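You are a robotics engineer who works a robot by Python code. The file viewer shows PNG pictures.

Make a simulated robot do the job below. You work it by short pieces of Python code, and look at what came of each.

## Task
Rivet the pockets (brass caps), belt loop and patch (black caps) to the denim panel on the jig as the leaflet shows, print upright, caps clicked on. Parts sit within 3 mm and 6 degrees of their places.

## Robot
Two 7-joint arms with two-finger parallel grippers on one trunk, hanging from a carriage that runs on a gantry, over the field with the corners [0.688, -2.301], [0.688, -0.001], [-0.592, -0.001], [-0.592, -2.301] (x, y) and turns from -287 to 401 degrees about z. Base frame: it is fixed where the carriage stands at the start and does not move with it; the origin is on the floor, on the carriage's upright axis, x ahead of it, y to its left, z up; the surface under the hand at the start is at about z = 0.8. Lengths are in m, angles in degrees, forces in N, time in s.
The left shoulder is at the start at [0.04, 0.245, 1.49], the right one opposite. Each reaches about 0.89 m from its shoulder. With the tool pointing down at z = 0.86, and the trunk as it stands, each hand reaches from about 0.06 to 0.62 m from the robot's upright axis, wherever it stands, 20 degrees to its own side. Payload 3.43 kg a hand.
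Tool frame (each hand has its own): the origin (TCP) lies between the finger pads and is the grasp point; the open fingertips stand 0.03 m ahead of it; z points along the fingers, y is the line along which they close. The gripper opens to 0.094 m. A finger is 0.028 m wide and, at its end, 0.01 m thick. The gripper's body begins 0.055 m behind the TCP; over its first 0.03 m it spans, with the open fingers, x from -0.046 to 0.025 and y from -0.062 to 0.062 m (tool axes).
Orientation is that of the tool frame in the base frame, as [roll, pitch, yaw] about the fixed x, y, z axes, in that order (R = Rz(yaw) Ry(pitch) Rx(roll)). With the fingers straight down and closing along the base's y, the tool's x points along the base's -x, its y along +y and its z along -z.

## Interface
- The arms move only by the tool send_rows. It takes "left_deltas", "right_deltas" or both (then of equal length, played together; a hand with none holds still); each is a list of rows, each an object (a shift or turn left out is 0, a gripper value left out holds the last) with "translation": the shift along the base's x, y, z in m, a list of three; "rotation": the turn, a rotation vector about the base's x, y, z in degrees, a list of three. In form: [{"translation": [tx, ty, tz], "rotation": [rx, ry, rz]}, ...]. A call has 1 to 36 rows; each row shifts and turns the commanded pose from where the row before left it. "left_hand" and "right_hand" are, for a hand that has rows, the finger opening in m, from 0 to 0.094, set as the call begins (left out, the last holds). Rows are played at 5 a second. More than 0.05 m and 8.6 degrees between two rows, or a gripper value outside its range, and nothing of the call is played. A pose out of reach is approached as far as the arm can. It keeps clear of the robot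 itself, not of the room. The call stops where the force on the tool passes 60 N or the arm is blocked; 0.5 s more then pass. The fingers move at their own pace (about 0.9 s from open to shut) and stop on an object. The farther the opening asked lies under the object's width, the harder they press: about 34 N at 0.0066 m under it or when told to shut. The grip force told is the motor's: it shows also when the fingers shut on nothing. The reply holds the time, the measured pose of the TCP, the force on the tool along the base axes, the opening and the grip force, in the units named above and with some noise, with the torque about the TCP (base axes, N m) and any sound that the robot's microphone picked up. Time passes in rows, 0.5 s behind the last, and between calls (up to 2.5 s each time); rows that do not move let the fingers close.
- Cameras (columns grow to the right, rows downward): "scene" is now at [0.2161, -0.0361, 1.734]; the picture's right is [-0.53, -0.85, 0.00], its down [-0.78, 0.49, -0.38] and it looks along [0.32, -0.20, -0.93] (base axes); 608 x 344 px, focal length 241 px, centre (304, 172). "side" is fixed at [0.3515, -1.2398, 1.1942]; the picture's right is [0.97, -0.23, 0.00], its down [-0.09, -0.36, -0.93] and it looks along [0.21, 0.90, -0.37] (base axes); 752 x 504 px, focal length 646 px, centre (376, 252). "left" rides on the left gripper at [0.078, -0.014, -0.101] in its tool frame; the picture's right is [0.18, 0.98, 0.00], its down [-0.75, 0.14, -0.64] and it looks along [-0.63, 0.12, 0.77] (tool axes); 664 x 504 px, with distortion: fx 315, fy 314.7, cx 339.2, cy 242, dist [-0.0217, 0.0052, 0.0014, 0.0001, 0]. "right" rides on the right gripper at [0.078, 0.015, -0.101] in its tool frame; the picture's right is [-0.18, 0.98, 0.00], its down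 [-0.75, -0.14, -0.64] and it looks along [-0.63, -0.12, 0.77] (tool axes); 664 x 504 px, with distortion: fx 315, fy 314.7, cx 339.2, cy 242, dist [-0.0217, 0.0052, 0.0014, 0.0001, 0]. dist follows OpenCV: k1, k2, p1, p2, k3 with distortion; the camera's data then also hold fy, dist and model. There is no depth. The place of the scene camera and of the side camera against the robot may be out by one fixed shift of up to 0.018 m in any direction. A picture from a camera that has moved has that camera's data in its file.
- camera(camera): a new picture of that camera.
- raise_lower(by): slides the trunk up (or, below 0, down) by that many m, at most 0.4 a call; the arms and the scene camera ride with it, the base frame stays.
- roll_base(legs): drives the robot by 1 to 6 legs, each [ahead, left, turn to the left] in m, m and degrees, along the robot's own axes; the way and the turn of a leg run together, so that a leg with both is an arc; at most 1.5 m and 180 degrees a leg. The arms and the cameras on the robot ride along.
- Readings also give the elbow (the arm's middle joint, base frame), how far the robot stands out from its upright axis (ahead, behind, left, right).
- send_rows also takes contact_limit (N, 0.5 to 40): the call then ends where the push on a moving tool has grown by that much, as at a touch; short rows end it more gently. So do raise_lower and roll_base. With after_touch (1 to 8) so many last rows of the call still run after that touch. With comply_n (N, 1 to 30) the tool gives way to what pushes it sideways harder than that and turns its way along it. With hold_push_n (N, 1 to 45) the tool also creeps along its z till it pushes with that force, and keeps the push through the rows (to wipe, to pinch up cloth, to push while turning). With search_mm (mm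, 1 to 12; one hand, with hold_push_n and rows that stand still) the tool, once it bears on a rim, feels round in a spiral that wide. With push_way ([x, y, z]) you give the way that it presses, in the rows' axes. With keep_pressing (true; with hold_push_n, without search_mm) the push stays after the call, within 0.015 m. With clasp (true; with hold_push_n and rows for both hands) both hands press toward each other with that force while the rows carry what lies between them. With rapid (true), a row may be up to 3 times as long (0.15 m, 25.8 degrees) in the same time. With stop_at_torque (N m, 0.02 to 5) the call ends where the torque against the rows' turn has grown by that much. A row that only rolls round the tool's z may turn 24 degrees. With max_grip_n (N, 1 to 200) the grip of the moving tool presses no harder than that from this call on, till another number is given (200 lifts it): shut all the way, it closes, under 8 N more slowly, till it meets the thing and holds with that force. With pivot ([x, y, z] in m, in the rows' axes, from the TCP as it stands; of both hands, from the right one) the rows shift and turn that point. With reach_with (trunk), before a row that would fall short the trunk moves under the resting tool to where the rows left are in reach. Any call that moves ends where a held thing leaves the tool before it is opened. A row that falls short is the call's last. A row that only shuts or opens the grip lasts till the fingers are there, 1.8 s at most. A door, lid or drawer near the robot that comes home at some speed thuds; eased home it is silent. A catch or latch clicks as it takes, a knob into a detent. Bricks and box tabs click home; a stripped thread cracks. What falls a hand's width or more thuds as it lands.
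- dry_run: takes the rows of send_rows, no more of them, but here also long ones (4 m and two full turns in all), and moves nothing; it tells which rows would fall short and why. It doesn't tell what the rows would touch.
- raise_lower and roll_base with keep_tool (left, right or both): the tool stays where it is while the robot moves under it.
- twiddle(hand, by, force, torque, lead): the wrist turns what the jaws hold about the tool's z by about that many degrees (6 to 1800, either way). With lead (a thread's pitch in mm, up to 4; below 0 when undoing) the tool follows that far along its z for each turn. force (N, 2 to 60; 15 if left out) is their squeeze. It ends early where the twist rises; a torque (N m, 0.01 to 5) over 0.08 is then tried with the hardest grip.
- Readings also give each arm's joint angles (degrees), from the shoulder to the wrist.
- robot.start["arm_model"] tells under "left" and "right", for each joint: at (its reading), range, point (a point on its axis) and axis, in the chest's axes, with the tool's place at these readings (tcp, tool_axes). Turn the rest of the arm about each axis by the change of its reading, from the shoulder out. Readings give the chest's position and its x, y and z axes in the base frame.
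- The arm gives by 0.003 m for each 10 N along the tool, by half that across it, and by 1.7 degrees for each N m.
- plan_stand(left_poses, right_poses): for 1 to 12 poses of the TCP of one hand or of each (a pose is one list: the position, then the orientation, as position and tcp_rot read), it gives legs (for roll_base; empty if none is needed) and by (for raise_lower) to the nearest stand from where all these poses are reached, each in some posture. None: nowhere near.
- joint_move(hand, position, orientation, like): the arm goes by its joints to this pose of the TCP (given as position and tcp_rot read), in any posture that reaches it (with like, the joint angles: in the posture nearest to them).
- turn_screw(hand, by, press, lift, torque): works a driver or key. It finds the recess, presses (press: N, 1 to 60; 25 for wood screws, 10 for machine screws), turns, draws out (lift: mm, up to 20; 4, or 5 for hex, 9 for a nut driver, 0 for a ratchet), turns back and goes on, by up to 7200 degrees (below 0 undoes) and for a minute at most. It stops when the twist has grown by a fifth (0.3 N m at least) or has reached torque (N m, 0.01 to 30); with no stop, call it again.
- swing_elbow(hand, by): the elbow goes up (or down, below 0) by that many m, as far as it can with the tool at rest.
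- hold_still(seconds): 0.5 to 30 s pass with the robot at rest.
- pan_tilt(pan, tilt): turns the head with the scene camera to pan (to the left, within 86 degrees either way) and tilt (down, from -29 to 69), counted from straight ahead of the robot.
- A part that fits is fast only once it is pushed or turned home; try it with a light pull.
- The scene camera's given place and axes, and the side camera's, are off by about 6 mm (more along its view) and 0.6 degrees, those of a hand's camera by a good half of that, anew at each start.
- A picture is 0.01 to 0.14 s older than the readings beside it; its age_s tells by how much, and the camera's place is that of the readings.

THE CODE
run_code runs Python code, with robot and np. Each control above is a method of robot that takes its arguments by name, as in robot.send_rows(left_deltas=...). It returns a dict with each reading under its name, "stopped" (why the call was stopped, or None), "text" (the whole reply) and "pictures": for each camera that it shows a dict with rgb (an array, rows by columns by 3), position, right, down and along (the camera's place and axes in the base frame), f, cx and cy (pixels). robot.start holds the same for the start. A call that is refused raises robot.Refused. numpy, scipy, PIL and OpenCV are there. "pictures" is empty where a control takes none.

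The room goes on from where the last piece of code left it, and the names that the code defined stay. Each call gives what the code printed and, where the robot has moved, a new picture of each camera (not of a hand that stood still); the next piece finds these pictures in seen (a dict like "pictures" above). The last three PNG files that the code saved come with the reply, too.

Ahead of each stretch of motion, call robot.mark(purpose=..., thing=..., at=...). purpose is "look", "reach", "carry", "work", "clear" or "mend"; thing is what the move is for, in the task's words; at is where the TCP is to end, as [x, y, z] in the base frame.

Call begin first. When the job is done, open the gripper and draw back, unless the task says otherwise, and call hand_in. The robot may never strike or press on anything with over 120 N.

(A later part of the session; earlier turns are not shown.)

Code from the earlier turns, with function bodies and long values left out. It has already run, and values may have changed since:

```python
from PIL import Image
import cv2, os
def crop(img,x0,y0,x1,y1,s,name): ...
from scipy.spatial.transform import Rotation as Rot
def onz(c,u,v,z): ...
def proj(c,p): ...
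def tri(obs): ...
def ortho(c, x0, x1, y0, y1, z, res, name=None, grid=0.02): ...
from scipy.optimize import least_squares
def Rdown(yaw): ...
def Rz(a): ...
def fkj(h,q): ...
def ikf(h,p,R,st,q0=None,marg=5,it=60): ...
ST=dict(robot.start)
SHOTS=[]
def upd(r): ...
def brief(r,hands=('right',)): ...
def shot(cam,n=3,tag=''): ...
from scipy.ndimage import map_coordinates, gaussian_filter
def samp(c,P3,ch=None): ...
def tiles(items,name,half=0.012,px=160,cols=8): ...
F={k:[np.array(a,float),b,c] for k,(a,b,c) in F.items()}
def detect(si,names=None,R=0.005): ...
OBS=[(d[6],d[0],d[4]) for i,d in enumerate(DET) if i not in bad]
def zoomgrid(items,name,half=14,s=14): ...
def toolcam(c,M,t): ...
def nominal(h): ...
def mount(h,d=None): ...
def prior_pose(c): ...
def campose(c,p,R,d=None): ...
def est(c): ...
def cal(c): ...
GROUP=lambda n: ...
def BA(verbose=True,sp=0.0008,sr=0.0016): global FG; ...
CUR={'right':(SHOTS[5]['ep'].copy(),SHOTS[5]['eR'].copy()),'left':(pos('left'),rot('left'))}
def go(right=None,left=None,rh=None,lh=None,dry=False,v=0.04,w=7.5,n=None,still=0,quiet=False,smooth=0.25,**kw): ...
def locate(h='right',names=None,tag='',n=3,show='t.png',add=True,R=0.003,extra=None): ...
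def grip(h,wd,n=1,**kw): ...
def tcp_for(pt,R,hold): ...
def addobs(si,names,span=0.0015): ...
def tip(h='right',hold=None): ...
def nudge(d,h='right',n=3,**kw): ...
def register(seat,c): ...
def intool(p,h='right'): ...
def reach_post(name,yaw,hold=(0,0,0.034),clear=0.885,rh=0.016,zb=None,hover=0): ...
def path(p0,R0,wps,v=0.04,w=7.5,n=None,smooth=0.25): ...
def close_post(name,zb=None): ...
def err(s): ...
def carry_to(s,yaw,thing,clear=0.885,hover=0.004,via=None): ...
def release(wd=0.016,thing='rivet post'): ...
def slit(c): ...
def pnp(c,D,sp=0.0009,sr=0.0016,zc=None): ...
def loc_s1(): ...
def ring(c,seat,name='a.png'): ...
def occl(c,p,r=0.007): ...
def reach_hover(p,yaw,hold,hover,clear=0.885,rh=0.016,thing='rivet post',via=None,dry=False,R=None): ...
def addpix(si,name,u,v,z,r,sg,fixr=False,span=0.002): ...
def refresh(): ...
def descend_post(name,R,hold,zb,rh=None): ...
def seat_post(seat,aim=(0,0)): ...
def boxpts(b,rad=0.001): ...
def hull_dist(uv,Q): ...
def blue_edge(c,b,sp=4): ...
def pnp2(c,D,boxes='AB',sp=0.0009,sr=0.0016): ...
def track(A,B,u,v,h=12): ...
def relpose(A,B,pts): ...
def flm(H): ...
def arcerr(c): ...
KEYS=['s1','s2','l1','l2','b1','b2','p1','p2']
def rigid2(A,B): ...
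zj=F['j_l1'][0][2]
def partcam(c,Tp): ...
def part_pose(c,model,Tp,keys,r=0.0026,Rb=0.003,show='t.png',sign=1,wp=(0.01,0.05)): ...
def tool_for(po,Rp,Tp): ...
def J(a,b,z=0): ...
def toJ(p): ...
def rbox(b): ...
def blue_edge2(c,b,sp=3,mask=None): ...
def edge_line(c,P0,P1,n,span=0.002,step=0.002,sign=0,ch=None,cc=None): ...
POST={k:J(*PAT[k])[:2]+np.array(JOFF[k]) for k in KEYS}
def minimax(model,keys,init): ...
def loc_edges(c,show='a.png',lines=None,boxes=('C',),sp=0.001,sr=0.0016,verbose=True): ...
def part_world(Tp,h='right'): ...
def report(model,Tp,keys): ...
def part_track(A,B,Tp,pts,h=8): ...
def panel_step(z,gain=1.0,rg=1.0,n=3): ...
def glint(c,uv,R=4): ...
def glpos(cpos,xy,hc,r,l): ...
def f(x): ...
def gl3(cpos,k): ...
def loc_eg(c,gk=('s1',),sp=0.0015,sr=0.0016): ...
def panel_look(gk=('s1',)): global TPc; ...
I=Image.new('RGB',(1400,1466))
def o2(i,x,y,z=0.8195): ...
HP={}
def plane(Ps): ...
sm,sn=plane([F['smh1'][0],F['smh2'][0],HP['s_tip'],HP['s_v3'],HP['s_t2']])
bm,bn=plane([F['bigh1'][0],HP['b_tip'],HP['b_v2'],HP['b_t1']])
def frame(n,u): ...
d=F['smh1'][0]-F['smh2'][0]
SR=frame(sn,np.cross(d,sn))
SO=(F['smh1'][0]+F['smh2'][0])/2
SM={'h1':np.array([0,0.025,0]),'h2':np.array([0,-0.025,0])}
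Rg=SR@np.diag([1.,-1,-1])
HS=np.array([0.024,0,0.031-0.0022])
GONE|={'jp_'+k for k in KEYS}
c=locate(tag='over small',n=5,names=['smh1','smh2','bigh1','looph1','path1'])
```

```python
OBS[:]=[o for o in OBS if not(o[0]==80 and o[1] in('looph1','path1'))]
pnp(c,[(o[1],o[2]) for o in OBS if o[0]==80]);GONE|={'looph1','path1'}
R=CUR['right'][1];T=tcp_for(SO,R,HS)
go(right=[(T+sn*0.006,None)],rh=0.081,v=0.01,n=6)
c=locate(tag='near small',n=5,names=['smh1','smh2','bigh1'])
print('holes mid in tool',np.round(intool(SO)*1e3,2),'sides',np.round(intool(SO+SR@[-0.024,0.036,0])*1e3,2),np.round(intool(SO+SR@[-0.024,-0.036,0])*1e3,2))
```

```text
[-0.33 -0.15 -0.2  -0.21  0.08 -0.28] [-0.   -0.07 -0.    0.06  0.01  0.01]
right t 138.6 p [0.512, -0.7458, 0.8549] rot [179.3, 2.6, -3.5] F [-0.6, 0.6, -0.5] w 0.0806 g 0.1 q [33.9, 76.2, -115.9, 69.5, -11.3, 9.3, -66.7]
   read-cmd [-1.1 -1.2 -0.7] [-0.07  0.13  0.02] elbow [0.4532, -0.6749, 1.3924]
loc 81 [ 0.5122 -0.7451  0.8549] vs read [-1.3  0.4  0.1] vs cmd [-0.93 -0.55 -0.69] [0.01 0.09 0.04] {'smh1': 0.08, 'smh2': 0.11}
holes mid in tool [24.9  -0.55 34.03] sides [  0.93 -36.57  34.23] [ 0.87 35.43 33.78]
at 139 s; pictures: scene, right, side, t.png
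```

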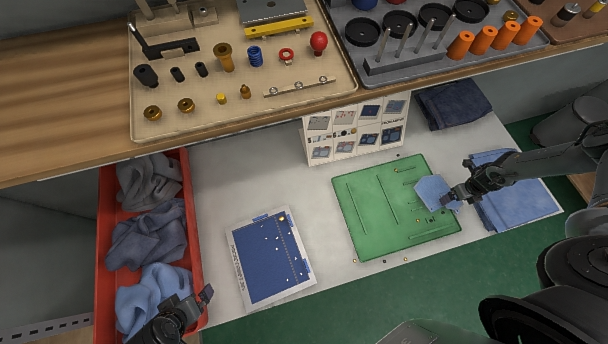

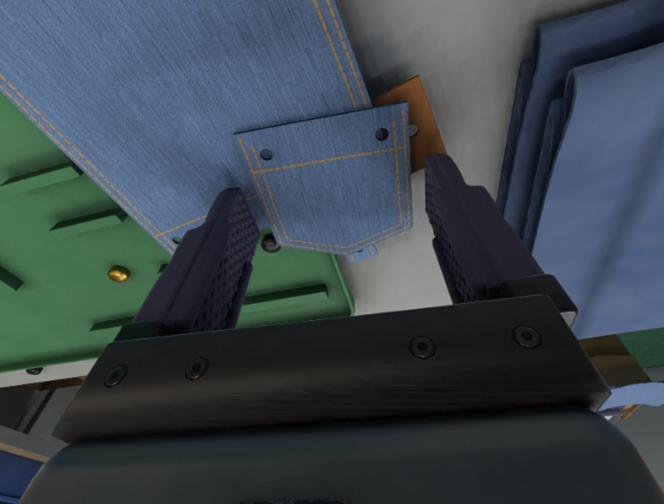

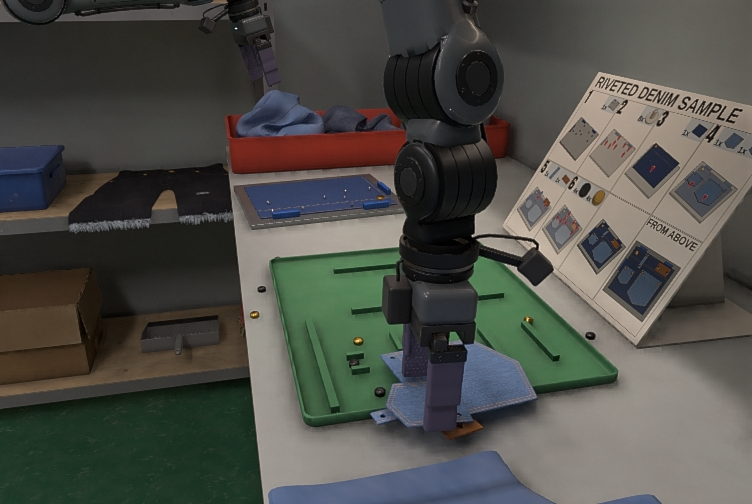

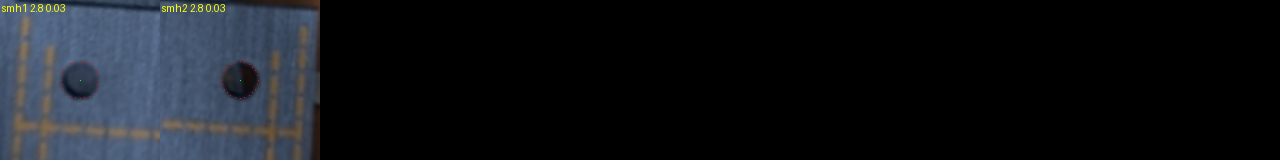

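```python
R=CUR['right'][1];dv=R@np.array([0.0003,-0.0005,0.0054])
r=upd(robot.send_rows(right_deltas=[{'translation':list(dv*f)} for f in(0.35,0.3,0.2,0.15)],contact_limit=2.5));brief(r)
c=locate(tag='at small',n=5,names=['smh1','smh2','bigh1'],add=False)
print('holes mid in tool',np.round(intool(SO)*1e3,2),'sides',np.round(intool(SO+SR@[-0.024,0.036,0])*1e3,2),np.round(intool(SO+SR@[-0.024,-0.036,0])*1e3,2))
sd_=shot('side',5,'at small');crop(sd_['rgb'],360,350,500,450,9,'a.png')
```

```text
right t 139.7 p [0.5131, -0.7447, 0.8485] rot [179.3, 2.6, -3.4] F [-0.8, 0.4, 1.1] w 0.0806 g 0.0 q [33.3, 75.1, -115.8, 68.2, -10.9, 9.7, -66.2]
loc 82 [ 0.5133 -0.7442  0.8494] vs read [-1.   0.2  0.1] vs cmd [ 1.08  0.89 -5.44] [ 0.05 -0.01  0.05] {'smh1': 0.08, 'smh2': 0.1}
holes mid in tool [23.62  0.52 28.65] sides [ -0.31 -35.52  28.89] [-0.44 36.48 28.37]
at 140 s; pictures: scene, right, side, t.png, a.png
```

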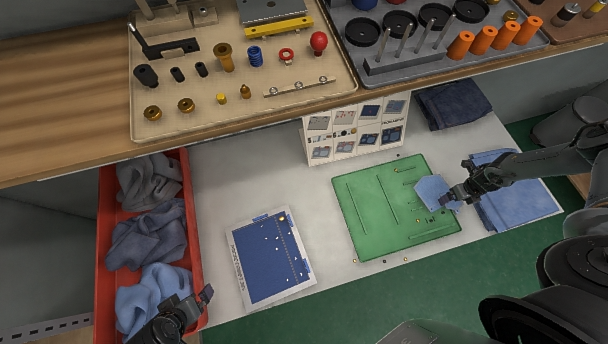

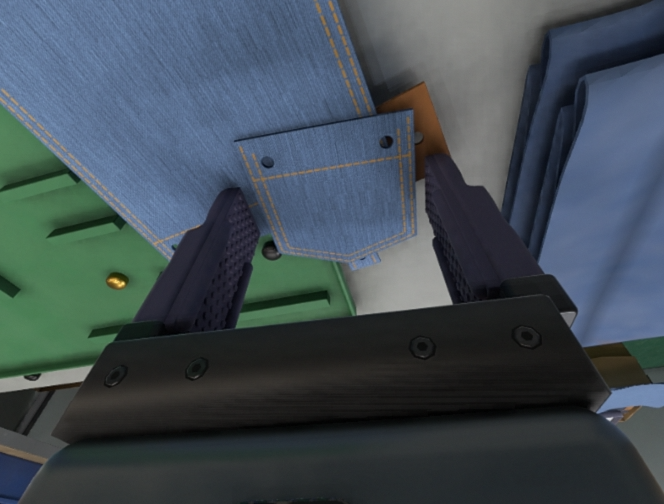

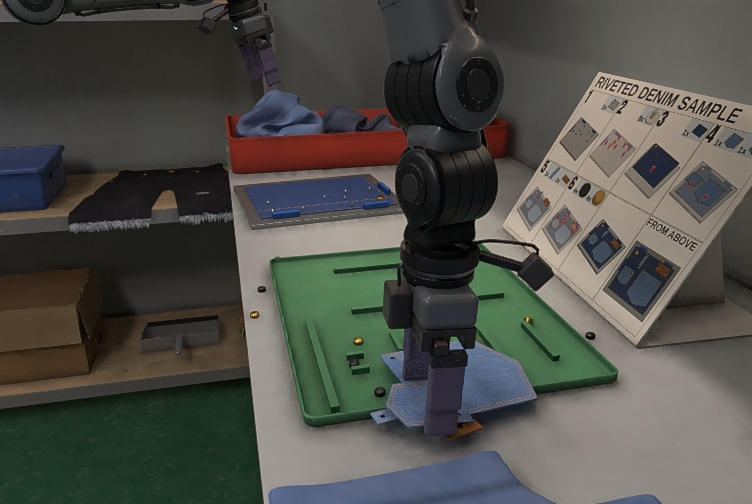

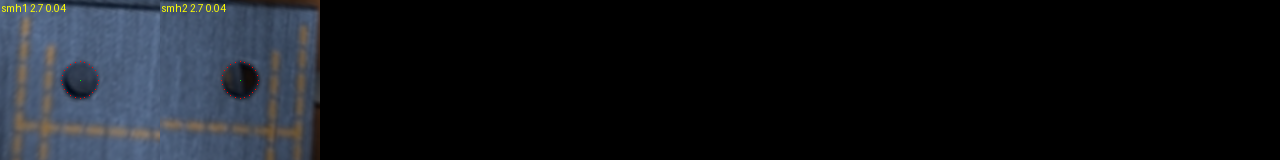

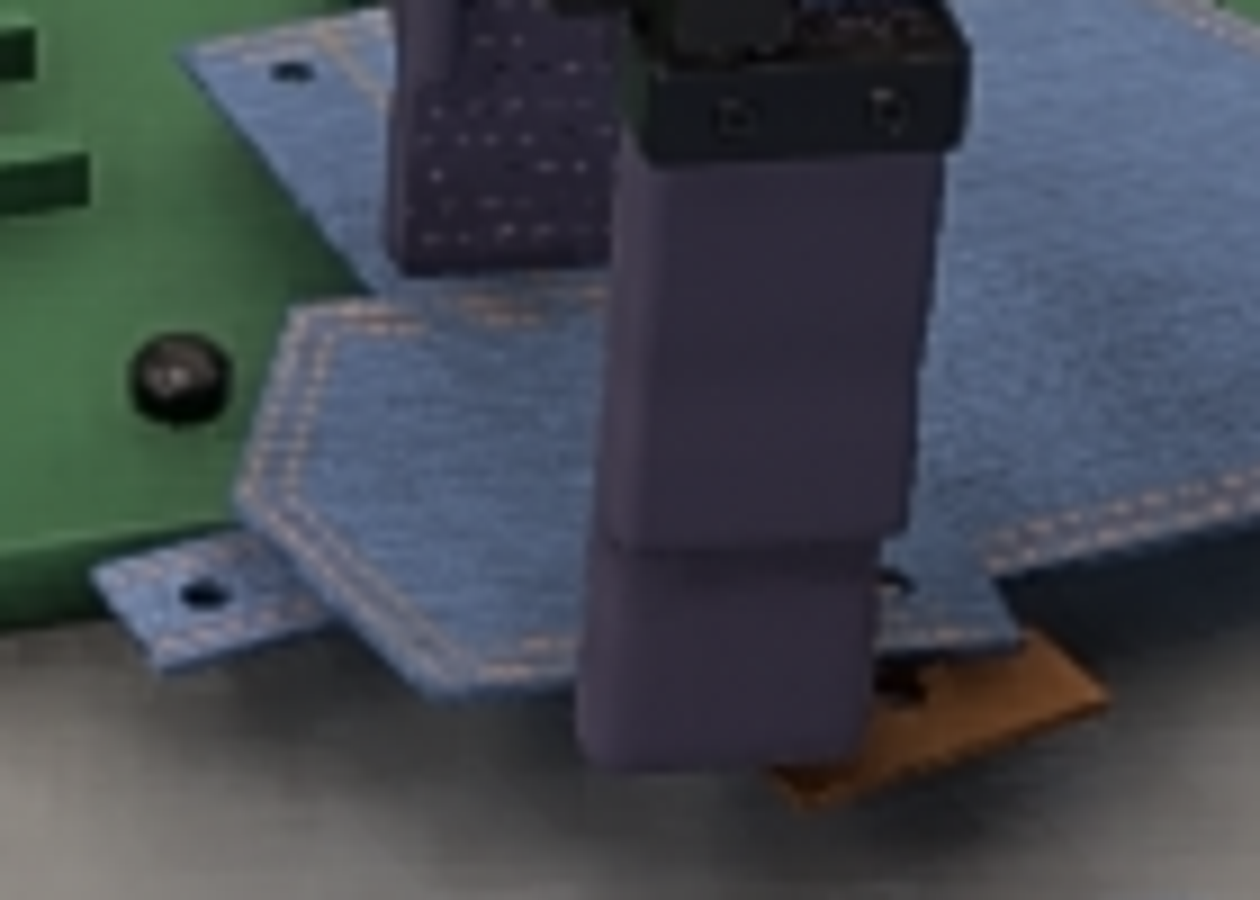

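```python
TS0=(intool(SO),CUR['right'][1].T@SR)
grip('right',0.0,max_grip_n=7)
c=shot('right',5,'small gripped');SH=len(SHOTS)-1
TS=part_pose(c,SM,TS0,['h1','h2'],r=0.00275,Rb=0.002,wp=(0.001,0.005));print(TS[0])
```

```text
right t 141.3 p [0.5133, -0.7444, 0.8486] rot [179.0, 2.6, -3.3] F [0.1, 0.6, 0.4] w 0.0713 g 6.6 q [33.5, 75.1, -115.8, 68.5, -11.4, 9.0, -66.3]
part moved in tool [ 0.19 -0.52 -0.58] deg [-0.2  0.   0.5] sd [0.06 0.03 0.14] [0.26 0.29 0.12] res [ 0.01  0.02 -0.01 -0.02]
[ 2.38112966e-02 -4.86502590e-06  2.80703244e-02]
at 141 s; pictures: scene, right, side, t.png
```

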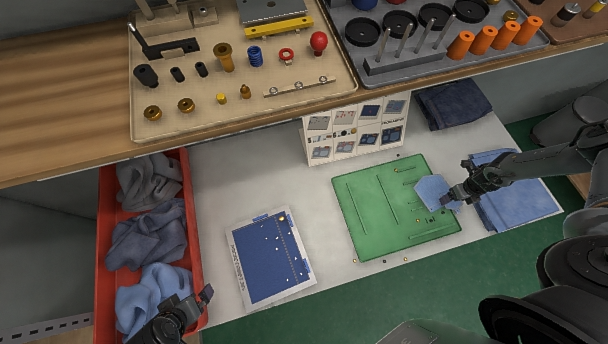

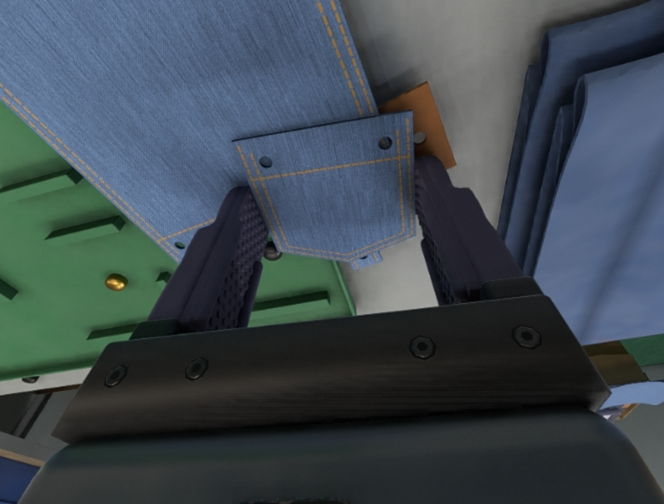

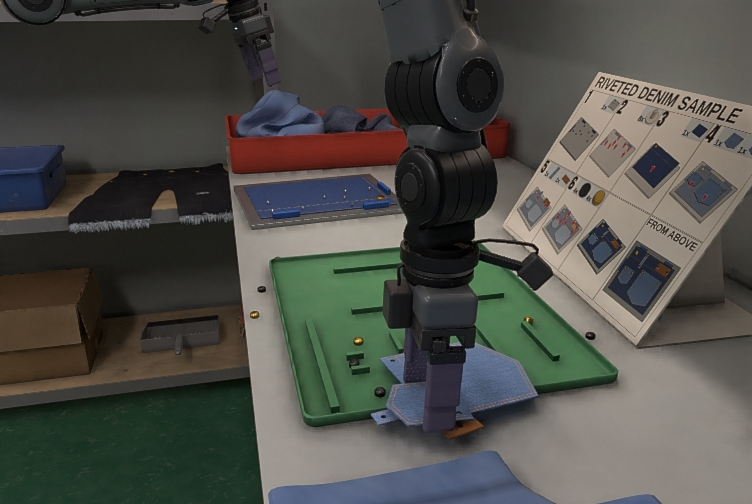

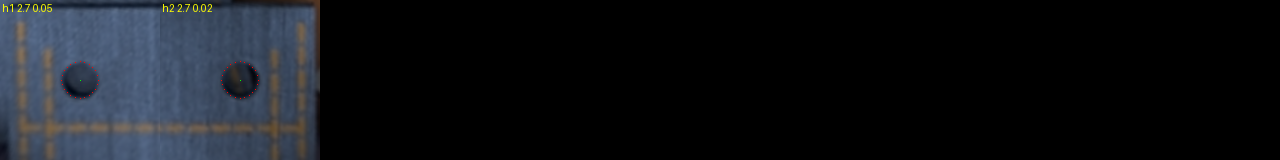

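```python
AS=4.98-90;GS=(POST['s1']+POST['s2'])/2
T,R=tool_for(np.r_[GS,zj+0.004],Rz(AS),TS)
robot.mark(purpose='carry',thing='small pocket onto its two posts',at=list(map(float,T)))
p0=CUR['right'][0]
go(right=[(p0+[0.0005,0,0.012],None),(p0+[0.003,0.012,0.05],None)],v=0.015)
c=shot('right',5,'small lifted');c['ep'],c['eR']=prior_pose(c);CUR['right']=prior_pose(c)
TS1=part_pose(c,SM,TS,['h1','h2'],r=0.00275,Rb=0.002,wp=(0.001,0.005))
sd_=shot('side',5,'small lifted');crop(sd_['rgb'],350,320,560,460,6,'a.png')
```

```text
right t 143.0 p [0.5171, -0.7319, 0.8995] rot [178.9, 2.6, -3.5] F [1.4, -0.5, 0.0] w 0.0713 g 6.6 q [39.1, 84.6, -113.1, 81.1, -19.0, 4.3, -70.2]
   read-cmd [0.8 0.3 0.1] [-0.53  0.08 -0.05] elbow [0.4371, -0.6933, 1.4355]
part moved in tool [-0.54 -0.82 -2.68] deg [-0.37  0.01  0.97] sd [0.06 0.03 0.14] [0.26 0.29 0.13] res [ 0.02  0.03 -0.02 -0.04]
at 143 s; pictures: scene, right, side, t.png, a.png
```

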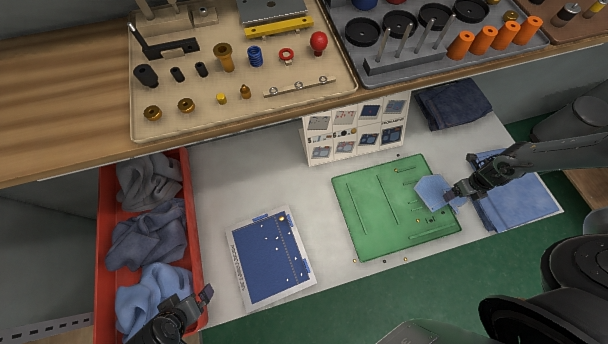

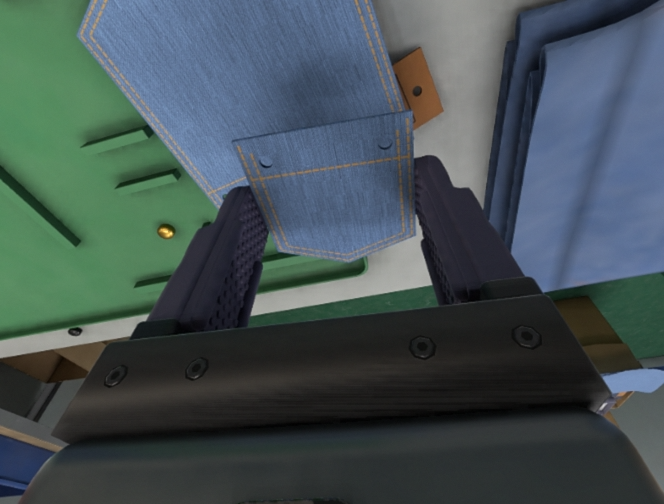

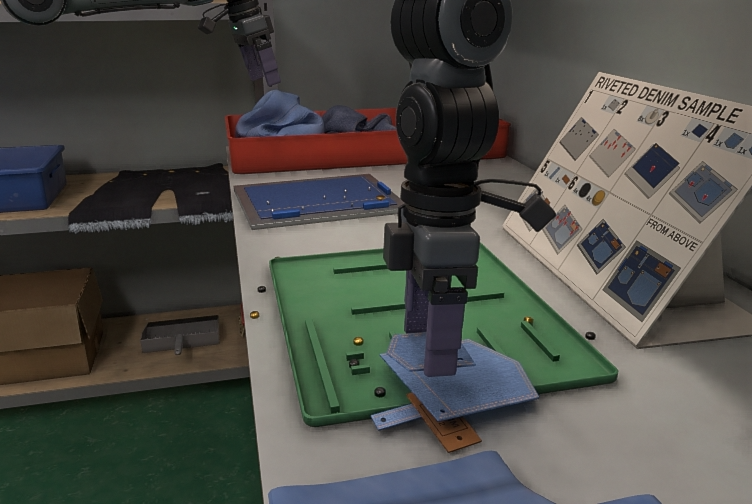

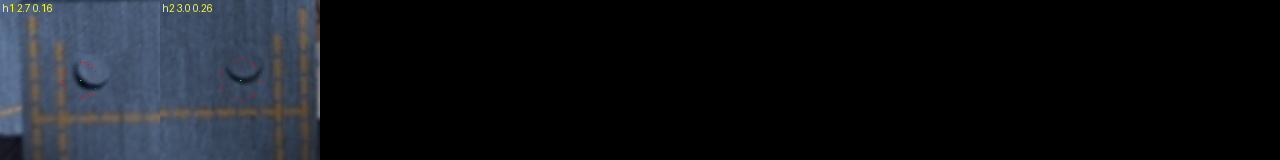

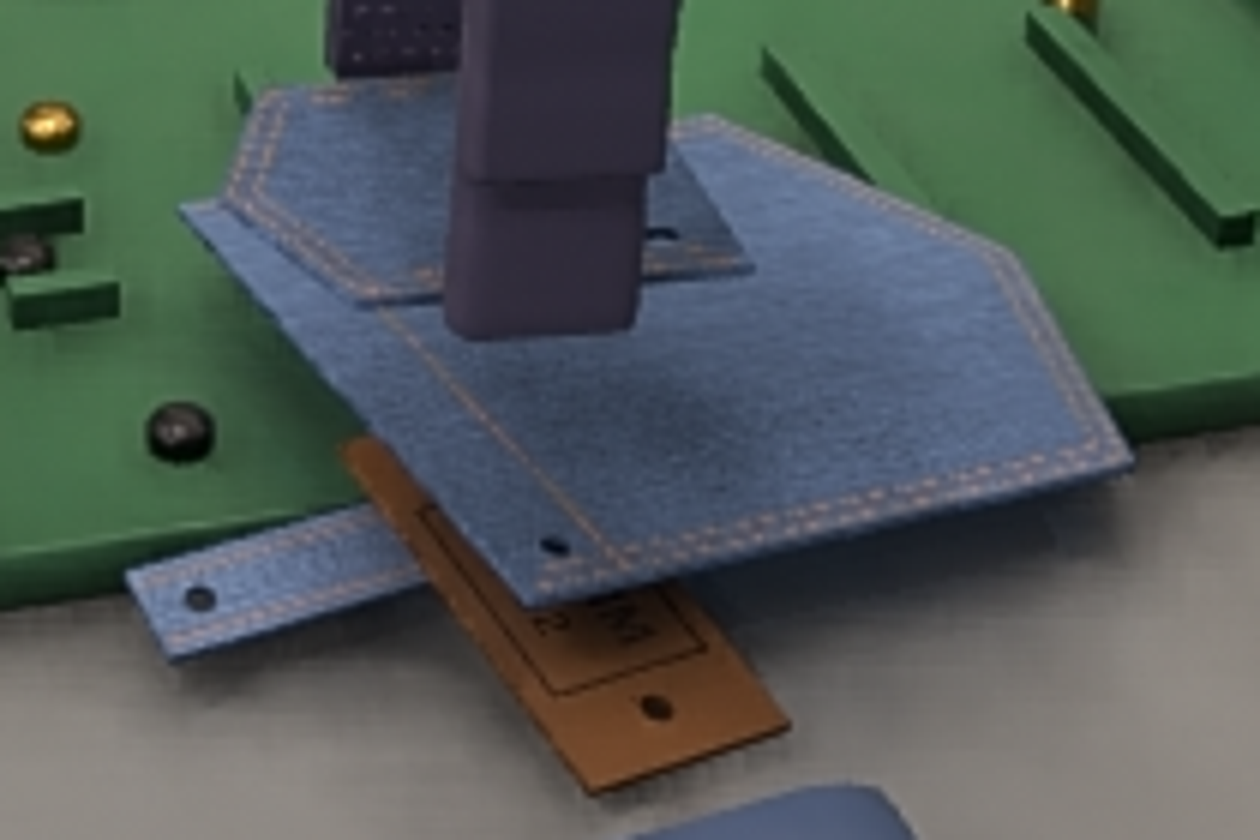

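```python
SPTS=[(250,150),(262,178),(290,172),(330,167),(370,162),(402,156),(402,125),(283,238),(345,254),(405,230)]
TS1=part_track(SHOTS[SH],c,TS,SPTS,h=6)
T,R=tool_for(np.r_[GS,zj+0.017],Rz(AS),TS)
W=[(T+[-0.005,-0.04,0.03],R),(T,R)]
go(right=W,dry=True);go(right=W,v=0.042)
def loc_gl(c,keys,extra=(),sp=0.001,sr=0.0016,R=4,show='t.png'):
    p0,R0=prior_pose(c)
    if 'ep' not in c:c['ep'],c['eR']=p0,R0
    for it in range(2):
        cc=cal(c);G=[(k,glint(c,proj(cc,gl3(cc['position'],k))[0],R if it==0 else 2)[0]) for k in keys]
        def f(x):
            x=x*1e-3;k=campose(c,p0+x[:3],Rot.from_rotvec(x[3:6]).as_matrix()@R0)
            return np.concatenate([x[:3]/sp,x[3:]/sr]+[(proj(k,gl3(k['position'],kk))[0]-uv)/0.3 for kk,uv in G]+[(proj(k,X)[0]-uv)/0.2 for X,uv in extra])
        s=least_squares(f,np.zeros(6)+0.01,method='lm');x=s.x*1e-3;c['ep']=p0+x[:3];c['eR']=Rot.from_rotvec(x[3:6]).as_matrix()@R0
    sd=np.sqrt(np.diag(np.linalg.inv(s.jac.T@s.jac)))
    print('gl',np.round(s.x,2),'sd',np.round(sd[:3],2),{k:np.round(s.fun[6+2*j:8+2*j]*0.3,2).tolist() for j,(k,uv) in enumerate(G)});CUR[c['cam']]=(c['ep'].copy(),c['eR'].copy())
    if show:zoomgrid([(c['rgb'],uv[0],uv[1],[uv]) for k,uv in G],show,half=12,s=10)
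c=shot('right',5,'small hover')
```

```text
[[0.03, 0.0], [0.01, -0.02], [0.02, 0.0], [0.01, -0.01], [0.0, -0.0], [0.01, 0.0], [0.02, -0.01], [0.0, -0.02], [0.02, -0.02], [0.02, -0.0]]
moved [-0.    0.01  0.  ] [-0.011  0.008 -0.002] 0.007
23 every row is in reach
right t 147.8 p [0.592, 0.008, 0.8554] rot [-179.0, 0.0, -84.6] F [0.2, 0.3, 0.2] w 0.0713 g 6.5 q [45.1, -7.2, -87.8, 41.7, -56.9, -34.3, 47.7]
   read-cmd [-2.7 -0.6 -1. ] [ 0.1  -0.38 -0.18] elbow [0.5267, -0.2463, 1.255]
at 148 s; pictures: scene, right, side
```

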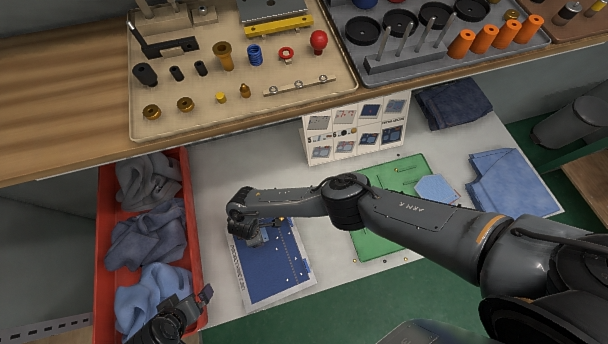

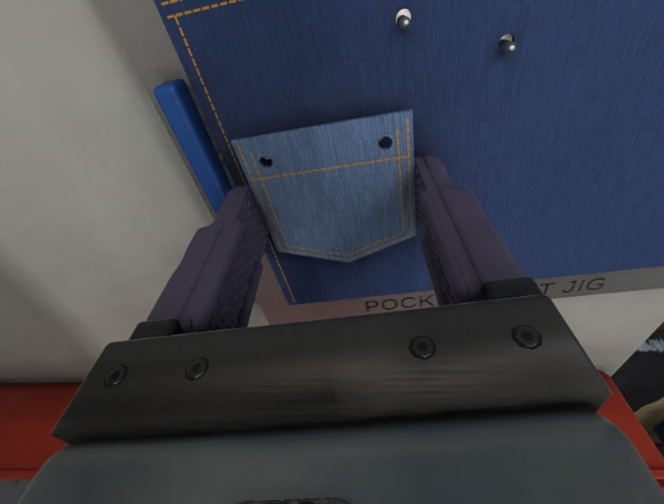

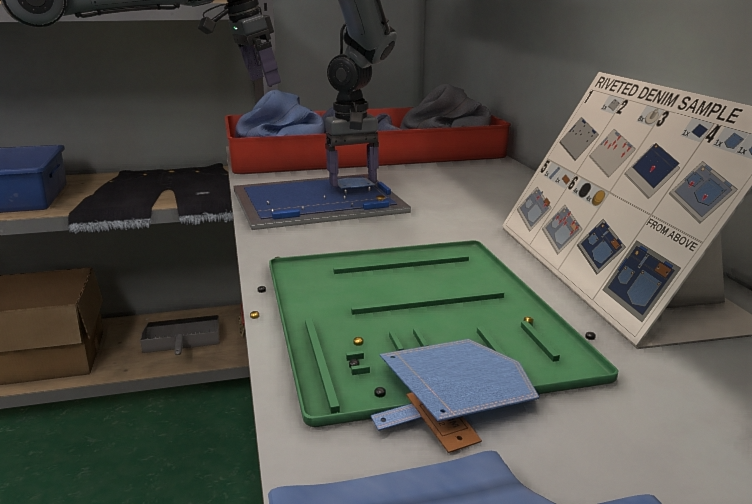

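```python
def match_plane(cA,cB,X,half=0.008,R=0.003,ch=(1,0,0)):
    g=np.arange(-half,half,0.0002);U,V=np.meshgrid(g,g,indexing='ij');G=np.stack([U,V,0*U],-1)
    nz=lambda I:(lambda D:(D-D.mean())/D.std())(gaussian_filter(I,1.5)-gaussian_filter(I,12))
    T=nz(samp(cA,X+G,ch));g2=np.arange(-half-R-0.001,half+R+0.001,0.0002);U2,V2=np.meshgrid(g2,g2,indexing='ij');I=samp(cB,X+np.stack([U2,V2,0*U2],-1),ch);I=gaussian_filter(I,1.5)-gaussian_filter(I,12)
    M=cv2.matchTemplate(I.astype(np.float32),T.astype(np.float32),cv2.TM_CCOEFF_NORMED);i,j=np.unravel_index(M[1:-1,1:-1].argmax(),(M.shape[0]-2,M.shape[1]-2));i+=1;j+=1
    pk=lambda a,b,c_:0.5*(a-c_)/(a-2*b+c_)
    d=np.array([g2[0]+(i+pk(*M[i-1:i+2,j]))*0.0002-g[0],g2[0]+(j+pk(*M[i,j-1:j+2]))*0.0002-g[0],0]);return proj(cB,X+d)[0],d,M[i,j]
REL=[x for x in SHOTS if x['tag']=='panel released'][0];ZP=zj+0.002
XJ=onz(cal(REL),329,145.5,ZP);print(toJ(XJ))
def report2(model,Tp,pairs):
    t,R=part_world(Tp);E=[]
    for k,pk in pairs:
        w=t+R@model[k];E.append(w[:2]-POST[pk]);print(k,'hole-post',np.round(E[-1]*1e3,2),'top z',round((w[2]-zj)*1e3,1))
    a=(R@(model[pairs[1][0]]-model[pairs[0][0]]))[:2];b=POST[pairs[1][1]]-POST[pairs[0][1]];ye=np.degrees(np.arctan2(b[0]*a[1]-b[1]*a[0],a@b));print('yaw err',round(ye,2),'normal',np.round(R[:,2],4))
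    return np.mean(E,0),t[2]-zj,ye
def small_look(keys=('l2','b1')):
    global c
    c['ep'],c['eR']=prior_pose(c);loc_gl(c,keys[:2],show=None)
    uv,d,sc_=match_plane(cal(REL),cal(c),XJ+[-0.002,0.002,0]);print('stitch',np.round(d*1e3,2),round(float(sc_),2))
    loc_gl(c,keys,[(XJ+[-0.002,0.002,0],uv)],R=2)
    return report2(SM,part_track(SHOTS[SH],c,TS,SPTS,h=6),[('h1','s1'),('h2','s2')])
e,z,ye=small_look()
```

```text
[0.08099426 0.03249252 0.002     ]
gl [ 0.75  0.12  0.92 -0.1   0.14  0.44] sd [0.18 0.12 0.47] {'l2': [-0.14, 0.05], 'b1': [0.13, -0.03]}
stitch [0.86 0.05 0.  ] 0.76
gl [ 0.53  0.17 -0.09  0.18  1.29 -0.48] sd [0.1  0.08 0.17] {'l2': [-0.63, 0.12], 'b1': [0.43, 0.07]}
[[0.12, 0.06], [0.1, 0.02], [0.09, 0.03], [0.04, -0.0], [-0.01, 0.03], [-0.04, 0.06], [-0.01, -0.08], [0.08, 0.06], [0.06, -0.01], [-0.0, -0.03]]
moved [-0.06  0.01  0.1 ] [ 0.036 -0.055 -0.013] 0.029
h1 hole-post [-1.49 -0.8 ] top z 16.4
h2 hole-post [-1.56 -0.58] top z 16.0
yaw err -0.26 normal [-0.0064 -0.0033  1.    ]
at 148 s; pictures: t.png
```

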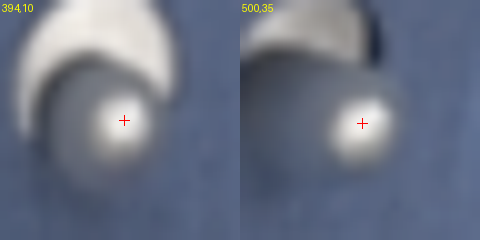

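```python
nudge([-e[0],-e[1],0.012-z],n=3,quiet=True)
c=shot('right',5,'small near');e,z,ye=small_look(('l2','b1','s1','s2'))
pc=partcam(c,TS);tiles([(pc,SM[k],0.0027,k) for k in SM],'a.png',half=0.005,px=300,cols=2)
```

```text
gl [ 1.2   0.22  0.56 -0.05  0.04  0.58] sd [0.18 0.12 0.45] {'l2': [-0.12, 0.08], 'b1': [0.09, -0.06]}
stitch [ 0.89 -0.01  0.  ] 0.77
gl [ 0.82  0.32 -0.28  0.74  0.43  0.25] sd [0.08 0.07 0.14] {'l2': [-0.95, -0.03], 'b1': [0.05, -0.04], 's1': [0.29, 0.33], 's2': [0.6, 0.45]}
[[0.12, 0.04], [0.12, 0.01], [0.09, 0.04], [0.03, -0.01], [-0.01, 0.02], [-0.05, 0.06], [-0.01, -0.03], [0.07, 0.05], [0.05, -0.01], [0.0, -0.02]]
moved [-0.06  0.    0.11] [ 0.024 -0.059 -0.011] 0.023
h1 hole-post [-0.44  0.58] top z 11.9
h2 hole-post [-0.51  0.77] top z 11.6
yaw err -0.22 normal [-0.0054 -0.0035  1.    ]
at 149 s; pictures: scene, right, side, t.png, a.png
```

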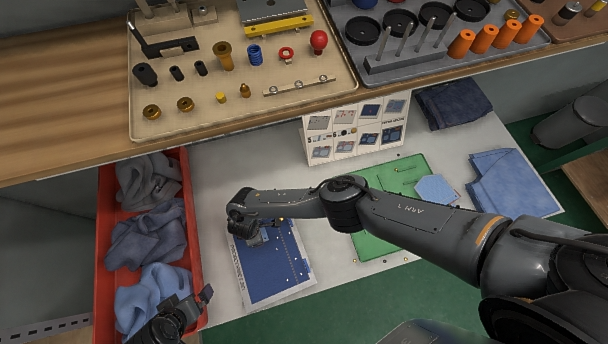

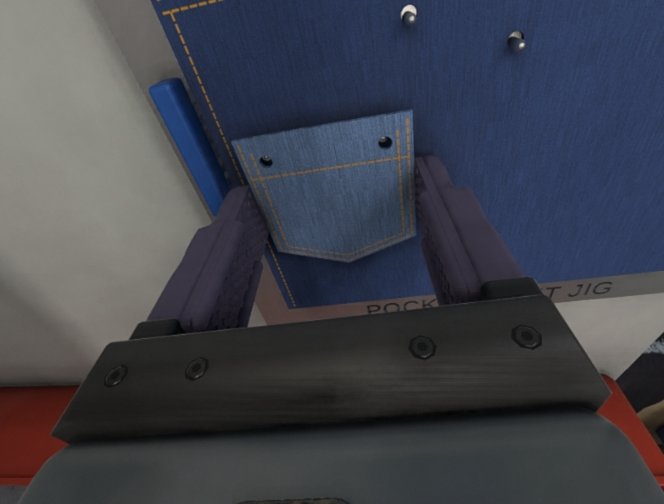

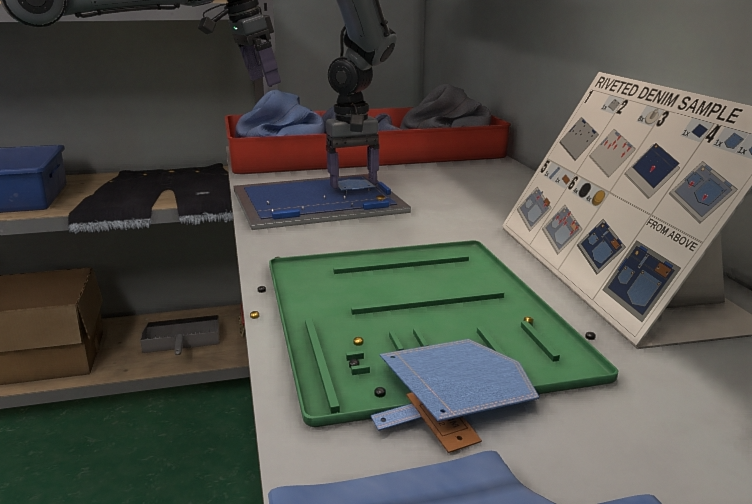

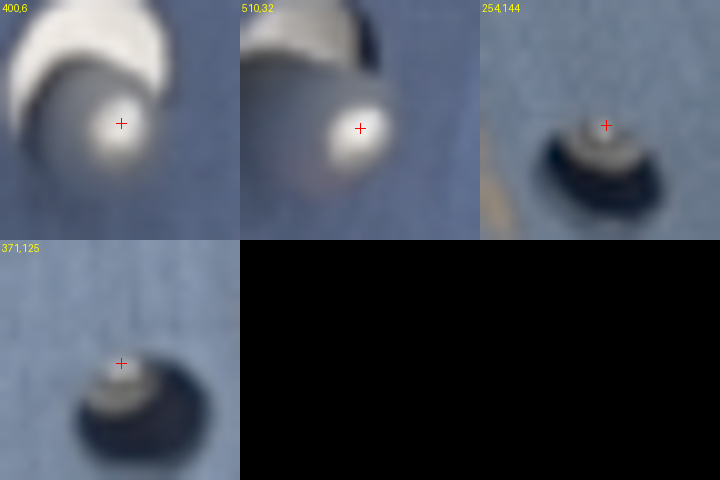

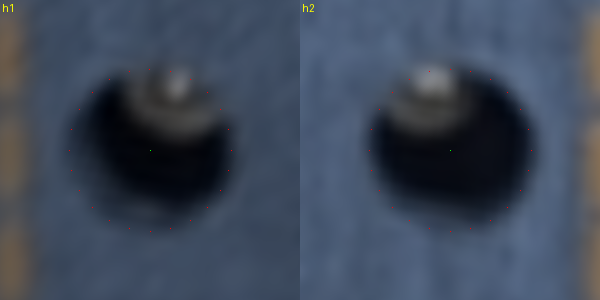

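```python
rows=[{'translation':[0.0003,-0.0005,-0.0008]},{'translation':[0.0001,-0.0002,-0.001]}]+[{'translation':[0,0,-0.0012]}]*7
r=upd(robot.send_rows(right_deltas=rows,contact_limit=3));brief(r)
c=shot('right',5,'small down');e,z,ye=small_look(('l2','b1','s1','s2'))
```

```text
right t 150.7 p [0.5956, 0.0085, 0.8437] rot [-179.1, 0.0, -84.6] F [-0.1, -0.2, -0.1] w 0.0713 g 6.4 q [44.6, -9.0, -88.3, 37.0, -54.7, -32.6, 44.8]
STOPPED stopped in row 8 (right hand): the force on the tool changed by as much as was asked; the commanded pose now lies on the row's line, as far along as the tool got
gl [ 0.3   0.22  1.42 -0.17  0.29  0.92] sd [0.18 0.11 0.42] {'l2': [-0.18, 0.17], 'b1': [0.18, -0.14]}
stitch [0.89 0.03 0.  ] 0.74
gl [-0.25  0.34  0.55 -0.21 -0.5   0.79] sd [0.08 0.06 0.13] {'l2': [-1.36, 0.15], 'b1': [-0.07, 0.04], 's1': [1.19, 0.12], 's2': [1.19, 0.61]}
[[0.11, 0.08], [0.08, 0.07], [0.11, 0.05], [0.01, 0.01], [-0.01, 0.04], [-0.04, 0.03], [-0.0, -0.05], [0.02, 0.11], [0.03, 0.1], [0.02, 0.01]]
moved [-0.06  0.01  0.1 ] [ 0.074 -0.112 -0.003] 0.024
h1 hole-post [ 1.24 -0.24] top z 5.7
h2 hole-post [ 1.18 -0.05] top z 5.3
yaw err -0.22 normal [-0.0074 -0.0038  1.    ]
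at 151 s; pictures: scene, right, side, t.png
```

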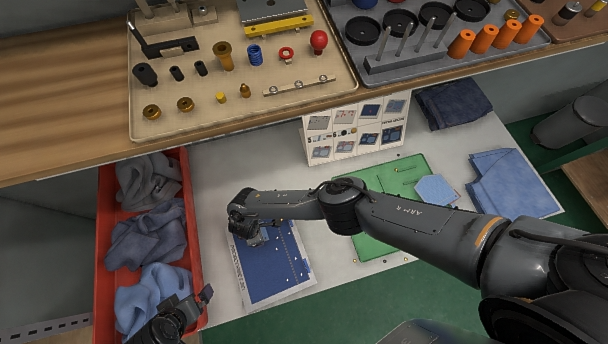

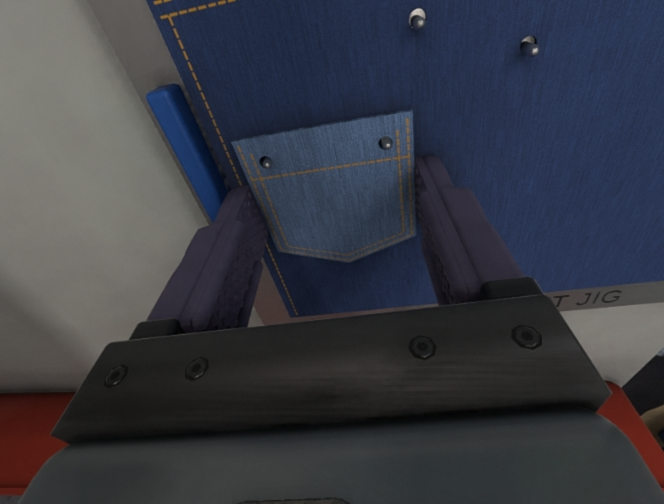

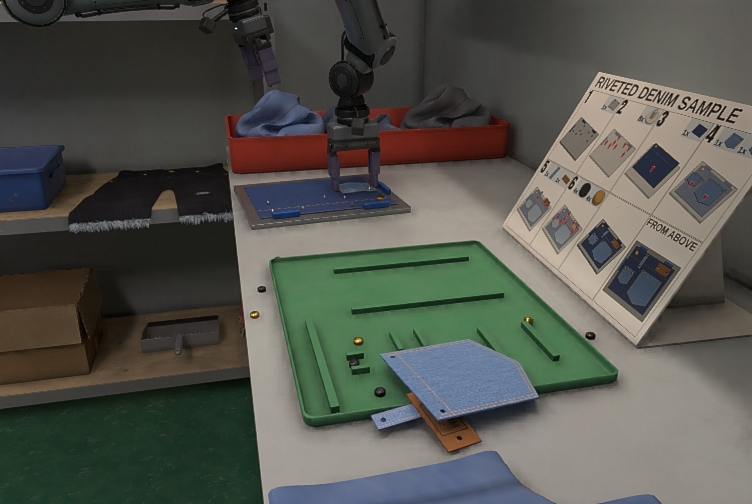

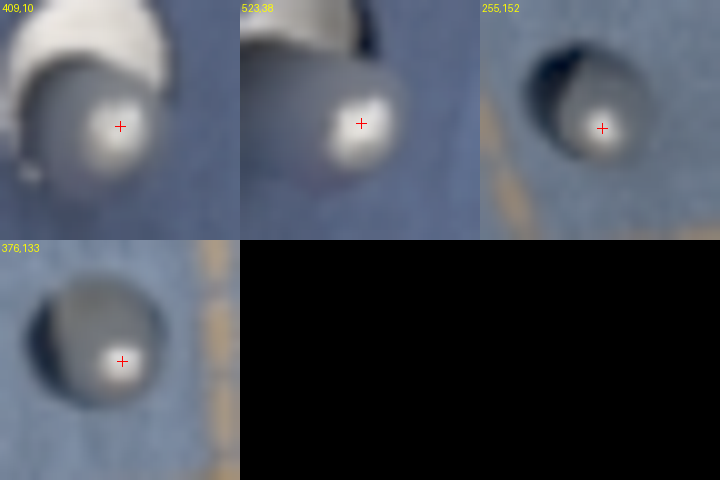

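```python
release(0.0752,'small pocket')
p0=CUR['right'][0]
go(right=[(p0+[0,0,0.02],None),(p0+[-0.01,-0.035,0.075],None)],v=0.03)
c=shot('right',5,'small placed');loc_gl(c,('l2','b1','s1','s2','l1'),R=3,show=None)
ortho(cal(c),0.50,0.68,-0.13,0.08,zj+0.004,0.00025,'a.png',grid=0)
def seq(st,cen,ang,z,qs):
    out={}
    for h,sg,ps in(('right',-1,90),('left',1,-90)):
        p=np.r_[cen,z]+Rz(ang)@[0,sg*0.080,0];q,e_=ikf(h,p,Rdown(ps+ang),st,qs[h]);qs[h]=q;pt=(Rz(st[3])@fkj(h,q)[3].T).T+st[:3];out[h]=pt
        print('  ',h,np.round(q).astype(int),round(e_,1),'elbow',np.round(pt[3],2))
    def seg(P_): return np.vstack([np.linspace(P_[i],P_[i+1],8) for i in(3,4,5)])
    A,B=seg(out['right']),seg(out['left']);print('   arms apart',round(np.linalg.norm(A[:,None]-B[None],axis=2).min(),3))
qs={h:ST[h+'_joint angles'] for h in('left','right')}
for st,cen,ang,z in[((0.215,-0.66,1.49,15.6),(0.557,-0.697),10,0.843),((0.215,-0.66,1.49,15.6),(0.52,-0.6),50,0.89),((0.215,-0.66,1.49,15.6),(0.475,-0.5),95,0.89),((0.215,-0.152,1.49,15.6),(0.465,0.0),95,0.843)]:
    print(st,cen,ang);seq(st,cen,ang,z,qs)
```

```text
open 0.0755 None
right t 152.9 p [0.5868, -0.0271, 0.9219] rot [-179.0, 0.0, -84.6] F [0.3, 0.9, -0.5] w 0.0755 g 0.1 q [46.3, 4.6, -82.1, 66.6, -71.6, -41.4, 62.0]
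   read-cmd [ 1.  -0.5  1.9] [-0.   -0.02 -0.05] elbow [0.5622, -0.3087, 1.256]
gl [-0.37  0.84 -1.31  0.51 -0.95 -3.16] sd [0.18 0.18 0.31] {'l2': [-1.37, -0.22], 'b1': [-0.42, -0.54], 's1': [-0.05, 0.38], 's2': [-0.06, 0.27], 'l1': [1.59, 0.16]}
(0.215, -0.66, 1.49, 15.6) (0.557, -0.697) 10
   right [ 32  39 -82  87 -50 -39  35] 0.0 elbow [ 0.52 -1.03  1.25]
   left [ 10  -2 -49  67 -23 -73 -25] 0.0 elbow [ 0.27 -0.42  1.16]
   arms apart 0.16
(0.215, -0.66, 1.49, 15.6) (0.52, -0.6) 50
   right [ 45  23 -90  82 -63 -37  16] 0.0 elbow [ 0.57 -0.92  1.26]
   left [ -9  10 -40  97 -13 -83  -2] 0.0 elbow [ 0.15 -0.38  1.15]
   arms apart 0.16
(0.215, -0.66, 1.49, 15.6) (0.475, -0.5) 95
   right [ 46  -4 -88  55 -65 -38 -30] 0.0 elbow [ 0.54 -0.77  1.26]
   left [-21  16 -38 106   6 -80  24] 0.0 elbow [ 0.07 -0.37  1.17]
   arms apart 0.16
(0.215, -0.152, 1.49, 15.6) (0.465, 0.0) 95
   right [ 36  -5 -77  48 -54 -47 -49] 0.0 elbow [ 0.5  -0.27  1.22]
   left [-19  16 -40  98   2 -73  30] 0.0 elbow [0.09 0.14 1.17]
   arms apart 0.16
at 153 s; pictures: scene, right, side, a.png
```

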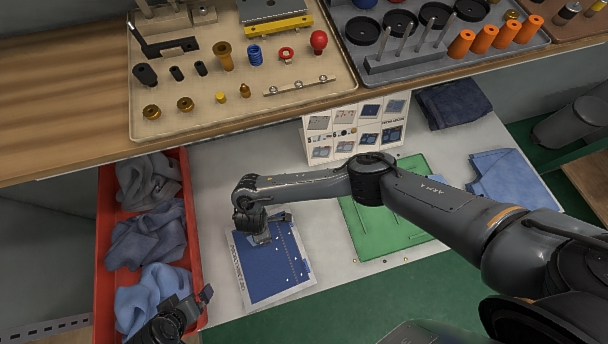

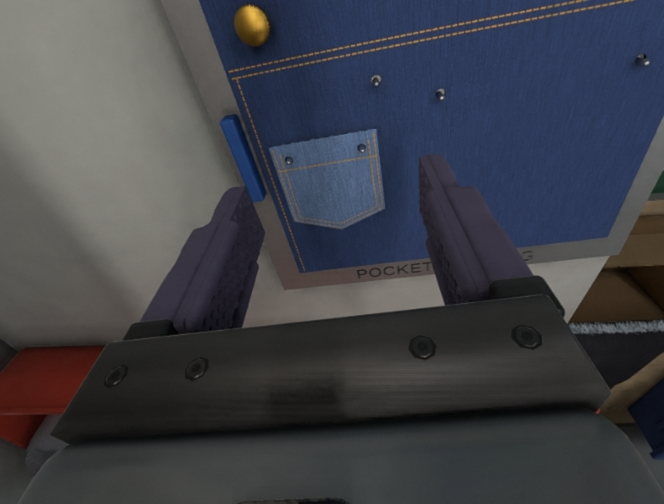

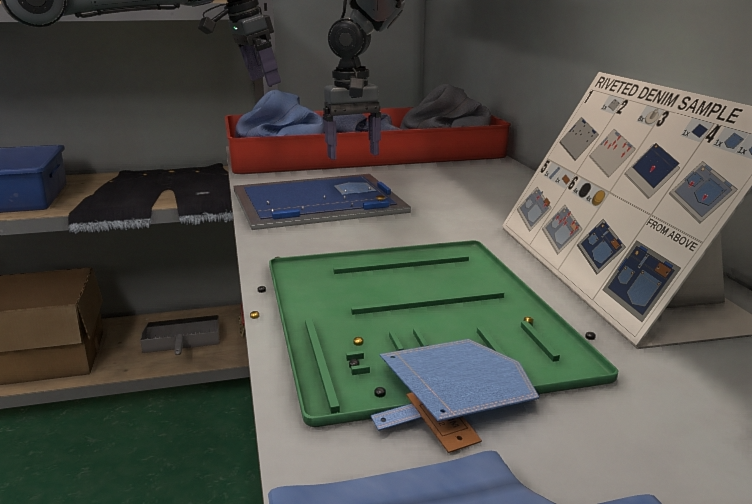

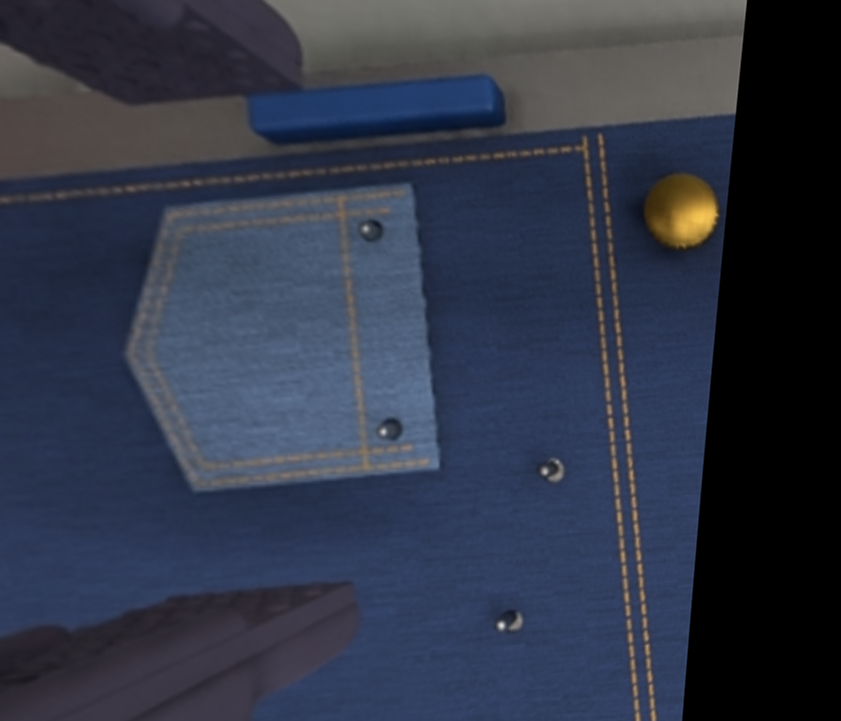

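```python
import inspect
cs=shot('side',4,'before big');cn=shot('scene',4,'before big')
Image.fromarray(cs['rgb']).resize((1504,1008),Image.BICUBIC).save('a.png')
Image.fromarray(cn['rgb']).resize((1520,860),Image.BICUBIC).save('b.png')
print([(i,s['cam'],s['tag']) for i,s in enumerate(SHOTS)][-30:])
```

```text
[(63, 'right', 'aim'), (64, 'right', 'touch l1'), (65, 'right', 'l1 open'), (66, 'right', 'over button'), (67, 'right', 'touch panel'), (68, 'right', 'gripped panel'), (69, 'right', 'panel lifted'), (70, 'side', 'panel lifted'), (71, 'right', 'panel on way'), (72, 'right', 'panel hover'), (73, 'right', 'panel'), (74, 'right', 'panel'), (75, 'right', 'panel'), (76, 'right', 'panel'), (77, 'right', 'panel'), (78, 'side', 'panel down'), (79, 'right', 'panel released'), (80, 'right', 'over small'), (81, 'right', 'near small'), (82, 'right', 'at small'), (83, 'side', 'at small'), (84, 'right', 'small gripped'), (85, 'right', 'small lifted'), (86, 'side', 'small lifted'), (87, 'right', 'small hover'), (88, 'right', 'small near'), (89, 'right', 'small down'), (90, 'right', 'small placed'), (91, 'side', 'before big'), (92, 'scene', 'before big')]
at 153 s; pictures: a.png, b.png
```

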